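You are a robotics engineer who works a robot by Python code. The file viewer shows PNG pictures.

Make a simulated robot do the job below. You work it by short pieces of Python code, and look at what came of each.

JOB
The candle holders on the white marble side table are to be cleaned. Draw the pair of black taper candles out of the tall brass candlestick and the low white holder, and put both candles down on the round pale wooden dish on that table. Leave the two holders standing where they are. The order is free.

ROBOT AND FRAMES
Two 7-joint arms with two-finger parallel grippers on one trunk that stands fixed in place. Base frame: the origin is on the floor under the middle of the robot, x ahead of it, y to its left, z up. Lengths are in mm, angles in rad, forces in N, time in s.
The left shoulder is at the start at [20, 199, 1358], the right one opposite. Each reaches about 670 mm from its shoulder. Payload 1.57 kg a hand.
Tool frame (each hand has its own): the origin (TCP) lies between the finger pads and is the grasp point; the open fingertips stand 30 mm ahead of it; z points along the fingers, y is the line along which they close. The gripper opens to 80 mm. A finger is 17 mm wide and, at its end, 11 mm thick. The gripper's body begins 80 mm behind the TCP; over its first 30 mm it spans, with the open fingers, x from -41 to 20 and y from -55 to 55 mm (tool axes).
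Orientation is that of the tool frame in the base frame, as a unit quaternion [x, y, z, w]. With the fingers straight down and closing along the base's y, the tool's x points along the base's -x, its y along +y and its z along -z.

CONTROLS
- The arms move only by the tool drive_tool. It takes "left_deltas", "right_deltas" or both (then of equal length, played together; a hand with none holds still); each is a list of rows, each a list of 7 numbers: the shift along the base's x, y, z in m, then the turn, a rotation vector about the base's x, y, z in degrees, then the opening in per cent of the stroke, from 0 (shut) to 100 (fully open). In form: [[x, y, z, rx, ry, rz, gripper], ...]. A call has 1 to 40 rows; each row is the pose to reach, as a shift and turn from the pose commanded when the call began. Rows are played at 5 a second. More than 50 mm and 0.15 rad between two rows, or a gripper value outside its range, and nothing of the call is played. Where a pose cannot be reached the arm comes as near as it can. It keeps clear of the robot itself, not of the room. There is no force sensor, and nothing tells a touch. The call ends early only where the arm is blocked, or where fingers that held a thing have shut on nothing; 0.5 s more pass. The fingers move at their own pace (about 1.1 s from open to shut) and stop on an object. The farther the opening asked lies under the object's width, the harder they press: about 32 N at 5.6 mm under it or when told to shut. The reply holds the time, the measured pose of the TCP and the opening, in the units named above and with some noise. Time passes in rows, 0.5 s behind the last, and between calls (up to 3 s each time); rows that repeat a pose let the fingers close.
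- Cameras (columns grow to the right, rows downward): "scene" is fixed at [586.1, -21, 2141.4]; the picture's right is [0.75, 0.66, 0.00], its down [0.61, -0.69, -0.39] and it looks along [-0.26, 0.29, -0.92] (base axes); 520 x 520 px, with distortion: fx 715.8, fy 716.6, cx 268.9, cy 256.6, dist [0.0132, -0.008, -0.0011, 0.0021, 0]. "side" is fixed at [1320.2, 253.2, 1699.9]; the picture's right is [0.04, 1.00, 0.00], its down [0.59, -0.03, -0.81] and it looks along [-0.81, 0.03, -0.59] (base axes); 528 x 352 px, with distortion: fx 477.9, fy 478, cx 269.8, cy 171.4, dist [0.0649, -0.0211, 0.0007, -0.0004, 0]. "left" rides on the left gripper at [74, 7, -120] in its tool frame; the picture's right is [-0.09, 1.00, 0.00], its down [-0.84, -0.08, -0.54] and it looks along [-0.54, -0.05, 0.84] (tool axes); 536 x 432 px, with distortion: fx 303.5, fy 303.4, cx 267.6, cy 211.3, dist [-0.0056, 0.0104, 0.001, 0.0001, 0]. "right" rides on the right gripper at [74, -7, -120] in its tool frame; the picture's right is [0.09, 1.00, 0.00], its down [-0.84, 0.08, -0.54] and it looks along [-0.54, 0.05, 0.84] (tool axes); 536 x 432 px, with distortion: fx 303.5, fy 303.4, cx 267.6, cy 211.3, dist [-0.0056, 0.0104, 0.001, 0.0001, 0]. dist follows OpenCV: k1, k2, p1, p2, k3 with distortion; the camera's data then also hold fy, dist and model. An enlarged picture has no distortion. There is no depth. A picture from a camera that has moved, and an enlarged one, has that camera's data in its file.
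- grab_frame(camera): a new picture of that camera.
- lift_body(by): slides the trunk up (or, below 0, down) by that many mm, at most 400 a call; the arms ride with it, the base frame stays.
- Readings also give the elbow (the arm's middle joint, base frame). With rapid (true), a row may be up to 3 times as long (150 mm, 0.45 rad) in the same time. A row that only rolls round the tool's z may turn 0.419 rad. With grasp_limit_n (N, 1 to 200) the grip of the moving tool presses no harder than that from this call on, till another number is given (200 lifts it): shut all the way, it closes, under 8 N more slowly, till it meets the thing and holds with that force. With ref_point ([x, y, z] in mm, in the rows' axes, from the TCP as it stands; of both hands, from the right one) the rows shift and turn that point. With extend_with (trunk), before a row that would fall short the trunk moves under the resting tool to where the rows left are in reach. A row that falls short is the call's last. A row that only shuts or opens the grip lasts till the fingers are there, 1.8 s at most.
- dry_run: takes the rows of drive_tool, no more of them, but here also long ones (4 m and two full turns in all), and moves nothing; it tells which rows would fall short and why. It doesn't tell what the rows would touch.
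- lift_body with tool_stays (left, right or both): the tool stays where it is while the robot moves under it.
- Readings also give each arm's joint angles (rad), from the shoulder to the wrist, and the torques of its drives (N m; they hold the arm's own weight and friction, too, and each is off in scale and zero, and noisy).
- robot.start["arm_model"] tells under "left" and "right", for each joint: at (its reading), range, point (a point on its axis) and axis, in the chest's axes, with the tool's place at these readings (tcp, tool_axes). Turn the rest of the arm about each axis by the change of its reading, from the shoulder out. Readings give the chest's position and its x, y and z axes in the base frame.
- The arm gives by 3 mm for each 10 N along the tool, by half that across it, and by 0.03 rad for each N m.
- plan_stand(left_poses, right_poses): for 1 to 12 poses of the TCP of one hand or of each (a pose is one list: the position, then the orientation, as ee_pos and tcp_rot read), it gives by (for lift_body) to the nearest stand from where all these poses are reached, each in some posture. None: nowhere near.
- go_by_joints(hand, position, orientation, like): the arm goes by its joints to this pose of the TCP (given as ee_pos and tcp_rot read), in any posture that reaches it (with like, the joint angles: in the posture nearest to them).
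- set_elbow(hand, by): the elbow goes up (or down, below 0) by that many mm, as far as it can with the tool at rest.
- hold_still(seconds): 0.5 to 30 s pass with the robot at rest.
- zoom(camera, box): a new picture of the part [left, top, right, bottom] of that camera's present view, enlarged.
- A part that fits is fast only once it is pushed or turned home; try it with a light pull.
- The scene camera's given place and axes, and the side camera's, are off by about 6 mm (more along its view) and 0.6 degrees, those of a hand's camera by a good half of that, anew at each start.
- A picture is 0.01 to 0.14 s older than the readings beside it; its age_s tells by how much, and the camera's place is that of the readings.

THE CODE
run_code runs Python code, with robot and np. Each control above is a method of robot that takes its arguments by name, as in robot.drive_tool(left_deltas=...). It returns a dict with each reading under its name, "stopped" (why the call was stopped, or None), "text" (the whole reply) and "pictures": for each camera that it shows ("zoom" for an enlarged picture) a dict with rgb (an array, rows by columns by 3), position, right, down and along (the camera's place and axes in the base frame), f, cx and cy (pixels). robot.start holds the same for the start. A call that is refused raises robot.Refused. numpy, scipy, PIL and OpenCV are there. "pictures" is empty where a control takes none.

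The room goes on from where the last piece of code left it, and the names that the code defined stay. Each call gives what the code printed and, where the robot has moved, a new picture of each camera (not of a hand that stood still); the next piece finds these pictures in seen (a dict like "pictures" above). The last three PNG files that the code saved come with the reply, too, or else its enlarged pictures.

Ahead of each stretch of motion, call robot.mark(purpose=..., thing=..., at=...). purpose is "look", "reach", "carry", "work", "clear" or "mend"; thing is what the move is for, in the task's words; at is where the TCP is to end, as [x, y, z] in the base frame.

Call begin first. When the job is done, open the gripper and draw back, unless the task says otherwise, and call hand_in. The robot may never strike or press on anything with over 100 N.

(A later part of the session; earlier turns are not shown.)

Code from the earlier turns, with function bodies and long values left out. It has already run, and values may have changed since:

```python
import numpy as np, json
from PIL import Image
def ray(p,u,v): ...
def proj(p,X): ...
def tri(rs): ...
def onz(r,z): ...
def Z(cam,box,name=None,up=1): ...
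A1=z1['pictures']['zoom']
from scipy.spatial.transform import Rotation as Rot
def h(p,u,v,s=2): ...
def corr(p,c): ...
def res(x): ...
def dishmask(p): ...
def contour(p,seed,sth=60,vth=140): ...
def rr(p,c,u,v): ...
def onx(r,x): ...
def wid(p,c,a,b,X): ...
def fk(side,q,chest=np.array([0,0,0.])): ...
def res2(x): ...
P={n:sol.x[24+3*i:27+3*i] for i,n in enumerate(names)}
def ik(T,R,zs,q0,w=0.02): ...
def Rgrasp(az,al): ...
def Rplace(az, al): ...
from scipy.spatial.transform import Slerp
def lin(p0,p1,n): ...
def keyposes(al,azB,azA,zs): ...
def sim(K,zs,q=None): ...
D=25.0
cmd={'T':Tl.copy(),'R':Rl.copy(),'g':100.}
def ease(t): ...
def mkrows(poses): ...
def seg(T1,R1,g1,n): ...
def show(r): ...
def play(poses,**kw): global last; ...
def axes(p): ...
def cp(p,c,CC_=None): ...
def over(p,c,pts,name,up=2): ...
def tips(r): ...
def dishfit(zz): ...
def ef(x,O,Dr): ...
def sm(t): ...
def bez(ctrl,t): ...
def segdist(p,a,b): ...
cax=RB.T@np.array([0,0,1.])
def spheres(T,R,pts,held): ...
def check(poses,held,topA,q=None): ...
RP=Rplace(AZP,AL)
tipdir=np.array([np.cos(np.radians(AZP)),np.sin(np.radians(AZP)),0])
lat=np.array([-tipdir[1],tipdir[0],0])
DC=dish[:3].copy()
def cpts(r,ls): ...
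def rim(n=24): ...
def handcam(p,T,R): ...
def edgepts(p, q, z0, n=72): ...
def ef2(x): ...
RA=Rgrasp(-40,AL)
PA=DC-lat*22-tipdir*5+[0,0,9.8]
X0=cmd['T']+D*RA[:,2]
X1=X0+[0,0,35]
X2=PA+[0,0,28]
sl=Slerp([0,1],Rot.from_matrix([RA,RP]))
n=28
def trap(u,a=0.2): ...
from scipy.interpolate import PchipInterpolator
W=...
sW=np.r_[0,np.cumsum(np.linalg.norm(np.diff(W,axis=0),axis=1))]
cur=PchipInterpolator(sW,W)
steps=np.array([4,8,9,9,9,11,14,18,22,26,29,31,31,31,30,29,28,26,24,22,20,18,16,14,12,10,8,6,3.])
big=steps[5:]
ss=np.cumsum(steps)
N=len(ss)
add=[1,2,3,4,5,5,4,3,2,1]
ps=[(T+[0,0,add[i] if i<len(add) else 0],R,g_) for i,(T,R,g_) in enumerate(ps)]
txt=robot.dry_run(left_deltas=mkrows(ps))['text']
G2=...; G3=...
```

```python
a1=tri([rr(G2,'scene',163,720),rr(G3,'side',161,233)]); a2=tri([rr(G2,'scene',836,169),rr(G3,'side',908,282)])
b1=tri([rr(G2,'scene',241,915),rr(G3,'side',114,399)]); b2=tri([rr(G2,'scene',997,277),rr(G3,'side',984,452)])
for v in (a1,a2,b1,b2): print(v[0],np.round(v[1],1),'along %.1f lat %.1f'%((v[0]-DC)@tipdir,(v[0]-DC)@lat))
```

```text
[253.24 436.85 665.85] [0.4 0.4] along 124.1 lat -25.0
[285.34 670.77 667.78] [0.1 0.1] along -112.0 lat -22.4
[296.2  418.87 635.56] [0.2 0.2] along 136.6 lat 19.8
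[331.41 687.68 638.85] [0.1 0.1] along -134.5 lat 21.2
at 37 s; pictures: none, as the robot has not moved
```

```python
T0=cmd['T'].copy()
robot.mark(purpose='carry',thing='black taper candle from the brass candlestick to the wooden dish',at=[float(v) for v in T0-[0,0,29]])
ps=[(T0+[0,0,-b],RP,0) for b in (3,10,18,24,27.3,29)]
r=play(ps)
if r['stopped'] is None:
    robot.mark(purpose='clear',thing='second candle on the wooden dish',at=[float(v) for v in cmd['T']])
    r=play([(cmd['T'],RP,33)])
G1=Z('left',[130,60,450,340],'g1.png',2)
G2=Z('scene',[280,205,400,325],'g2.png',2)
G3=Z('side',[300,215,410,288],'g3.png',2)
```

```text
stopped None
pos [270.9, 552.9, 660.3] cmd [270.81 552.14 659.6 ] rot err deg [0.22 0.05 0.06] w 18.0
q [0.754, 1.293, -1.415, 1.299, 0.866, -0.951, -1.286] tq [6.13, 5.3, 4.52, -0.96, -0.51, -0.02, 0.03] elbow [86.4, 424.5, 979.4] chest [0.4, 0.1, 1042.7]
stopped None
pos [271.1, 552.6, 660.1] cmd [270.81 552.14 659.6 ] rot err deg [0.15 0.13 0.08] w 26.0
q [0.754, 1.292, -1.415, 1.299, 0.864, -0.951, -1.285] tq [6.43, 5.93, 4.53, -0.87, -0.34, -0.01, -0.02] elbow [86.4, 424.5, 979.4] chest [0.4, 0.1, 1042.7]
at 39 s; pictures: scene, left, side, g1.png, g2.png, g3.png
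```

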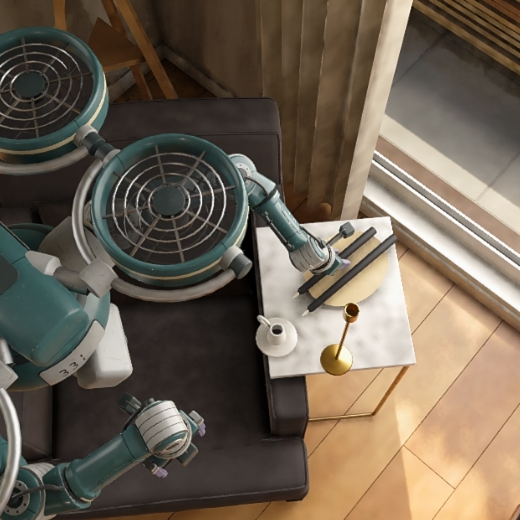

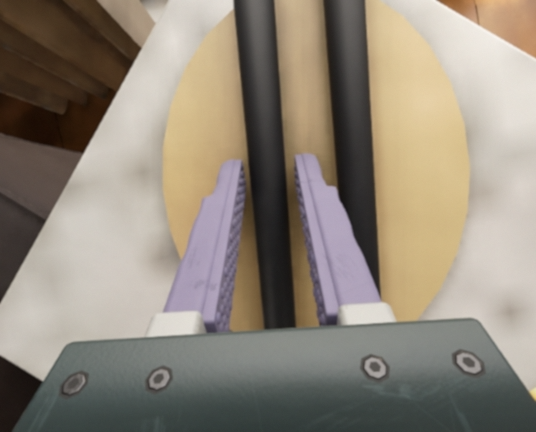

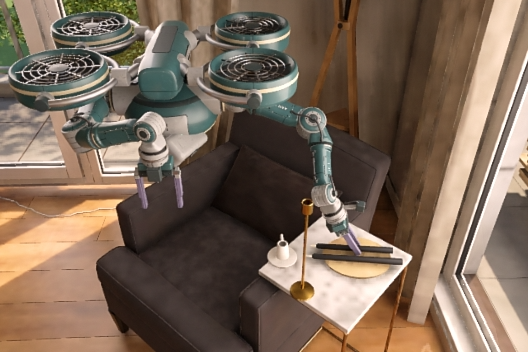

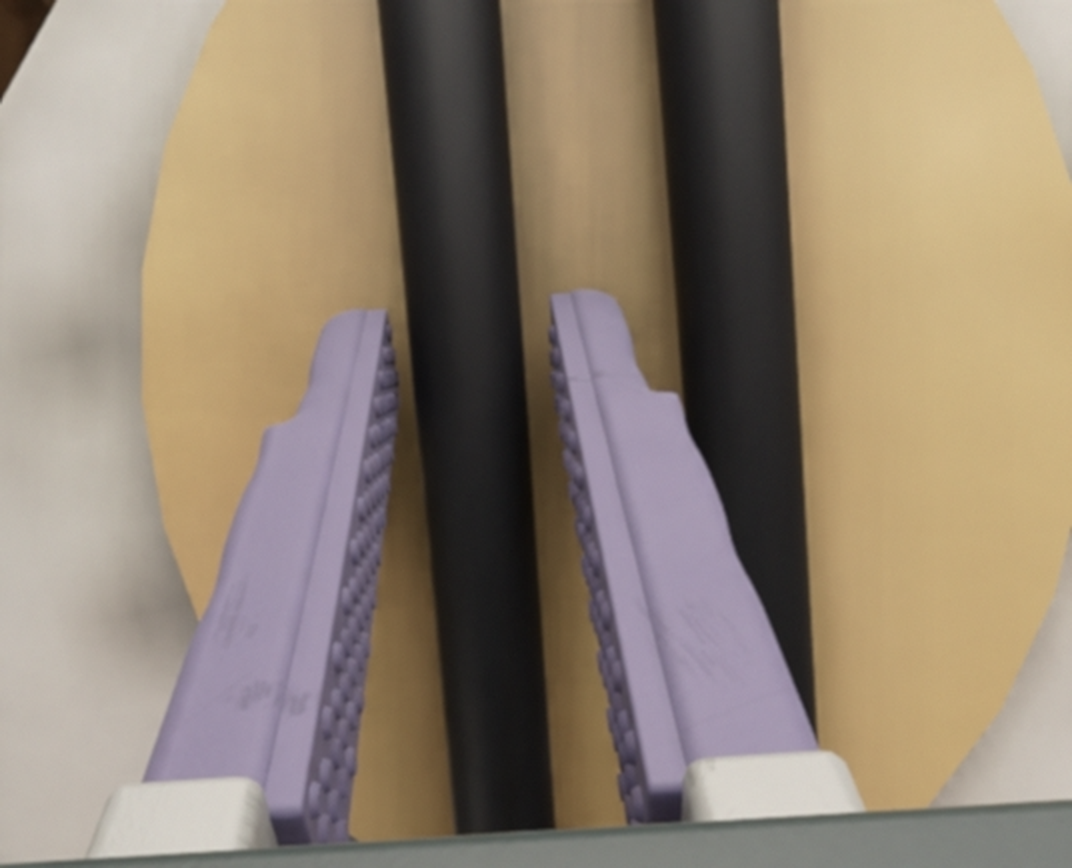

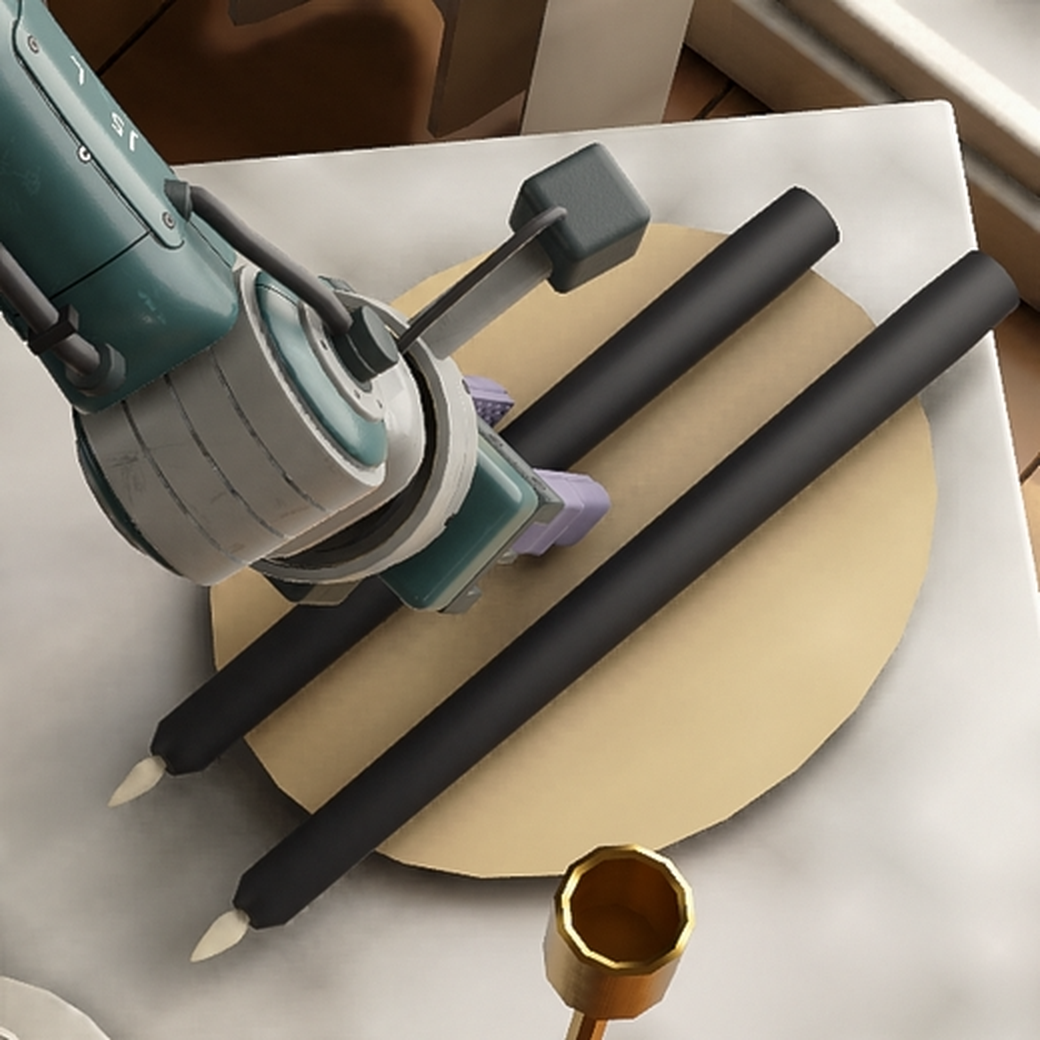

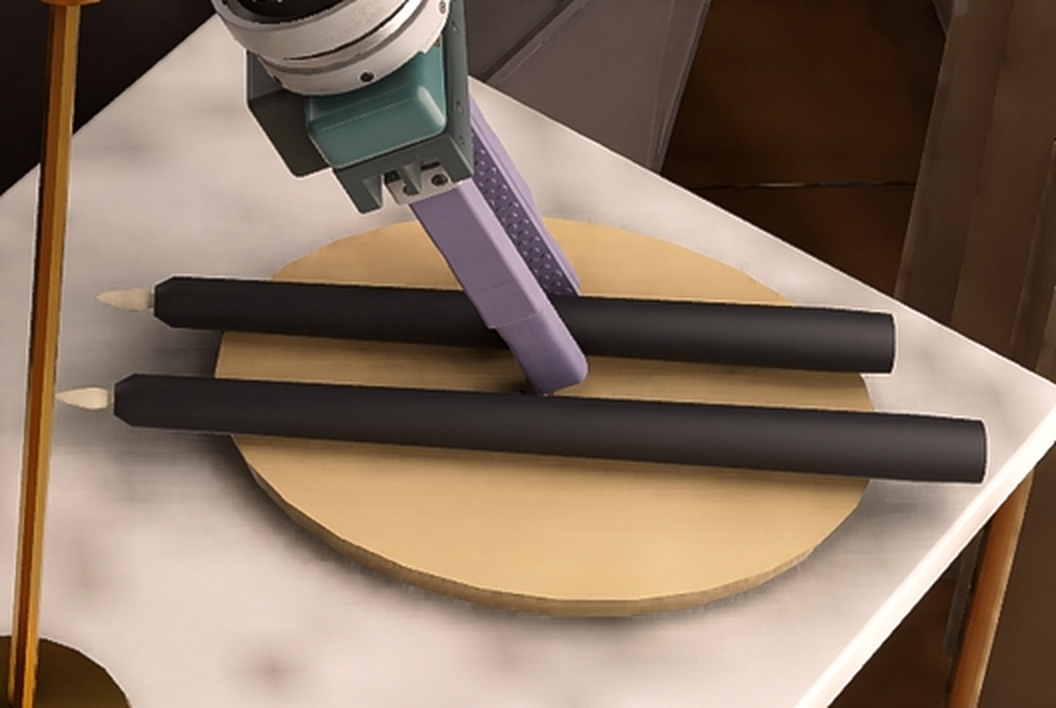

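```python
T0=cmd['T'].copy(); G2p=G2
way=[(0,0,5,33),(0,0,17,33),(-2,0,36,33),(-8,-1,61,50),(-18,-2,88,70),(-31,-3,112,90),(-43,-4,130,100),(-51,-5,141,100),(-55,-5,145,100)]
ps=[(T0+np.array(w[:3]),RP,w[3]) for w in way]
txt=robot.dry_run(left_deltas=mkrows(ps))['text']; print(txt)
if txt.startswith('every row'):
    robot.mark(purpose='clear',thing='both candles on the wooden dish',at=[float(v) for v in ps[-1][0]])
    r=play(ps)
    G2=Z('scene',[280,205,400,325],'g1.png',2)
    E=Z('scene',[235,205,425,395]); Image.fromarray(np.hstack([A1['rgb'],E['rgb']])).save('g2.png')
    G3=Z('side',[245,190,425,320],'g3.png',2)
```

```text
every row is in reach
stopped None
pos [217.1, 545.2, 804.2] cmd [215.81 547.14 804.6 ] rot err deg [ 0.16  0.04 -0.2 ] w 80.2
q [0.986, 1.813, -1.347, 1.909, 1.025, -1.241, -1.395] tq [3.82, 3.74, 6.09, -1.07, -0.34, -0.04, -0.05] elbow [-4.2, 436.2, 1065.6] chest [0.3, 0.1, 1042.8]
at 42 s; pictures: scene, left, side, g1.png, g2.png, g3.png
```

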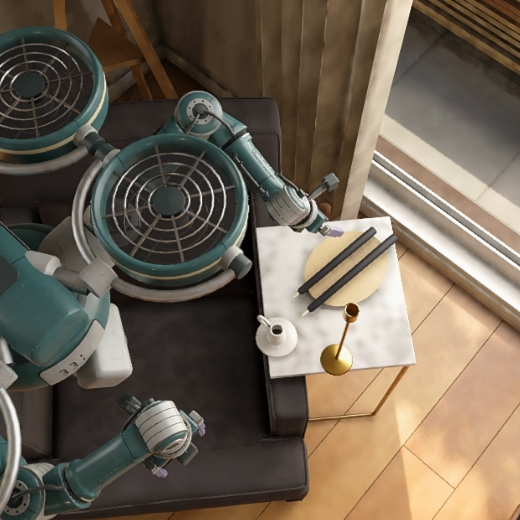

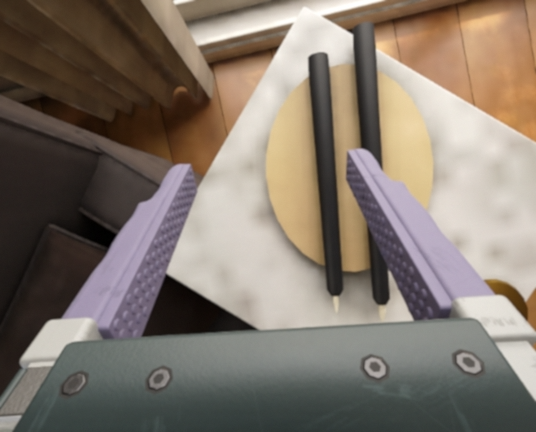

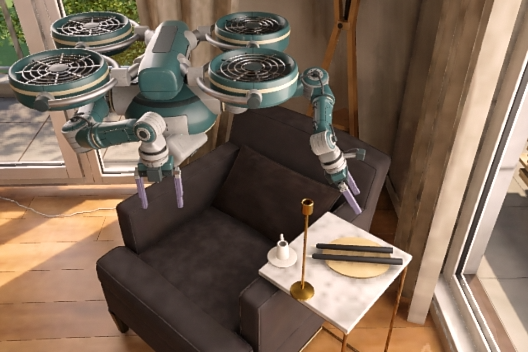

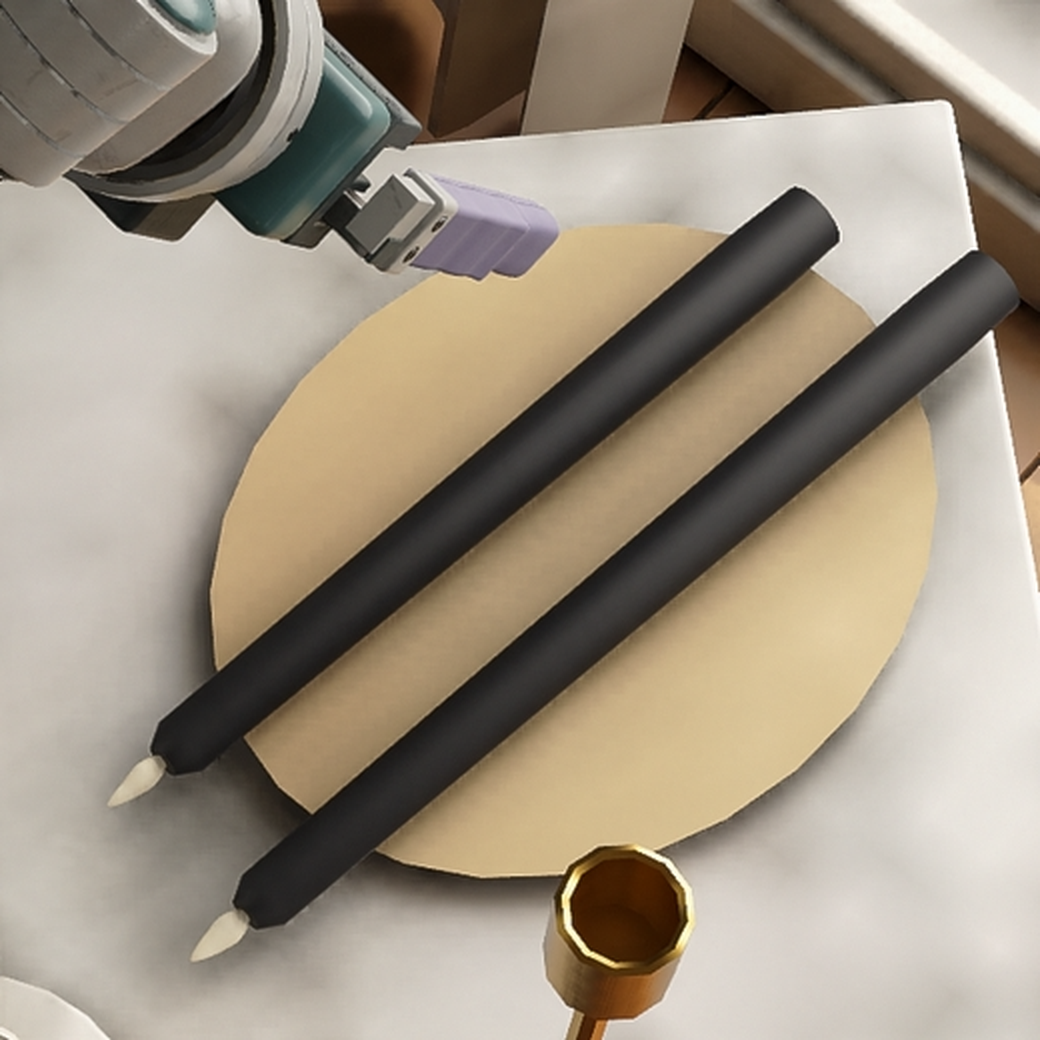

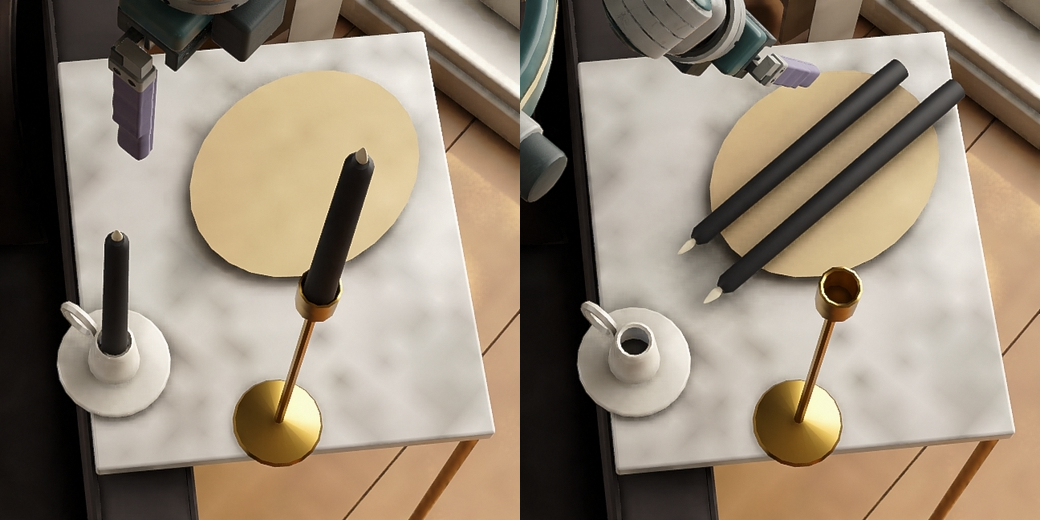

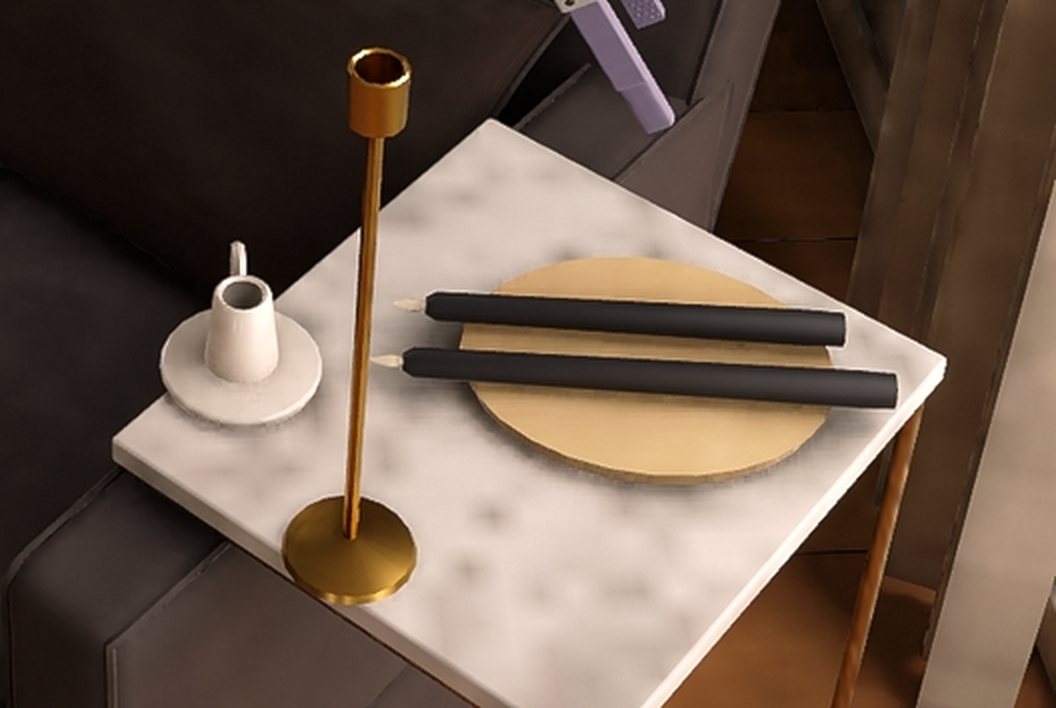

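Request:
hand_in()

```text
Handed in.
```

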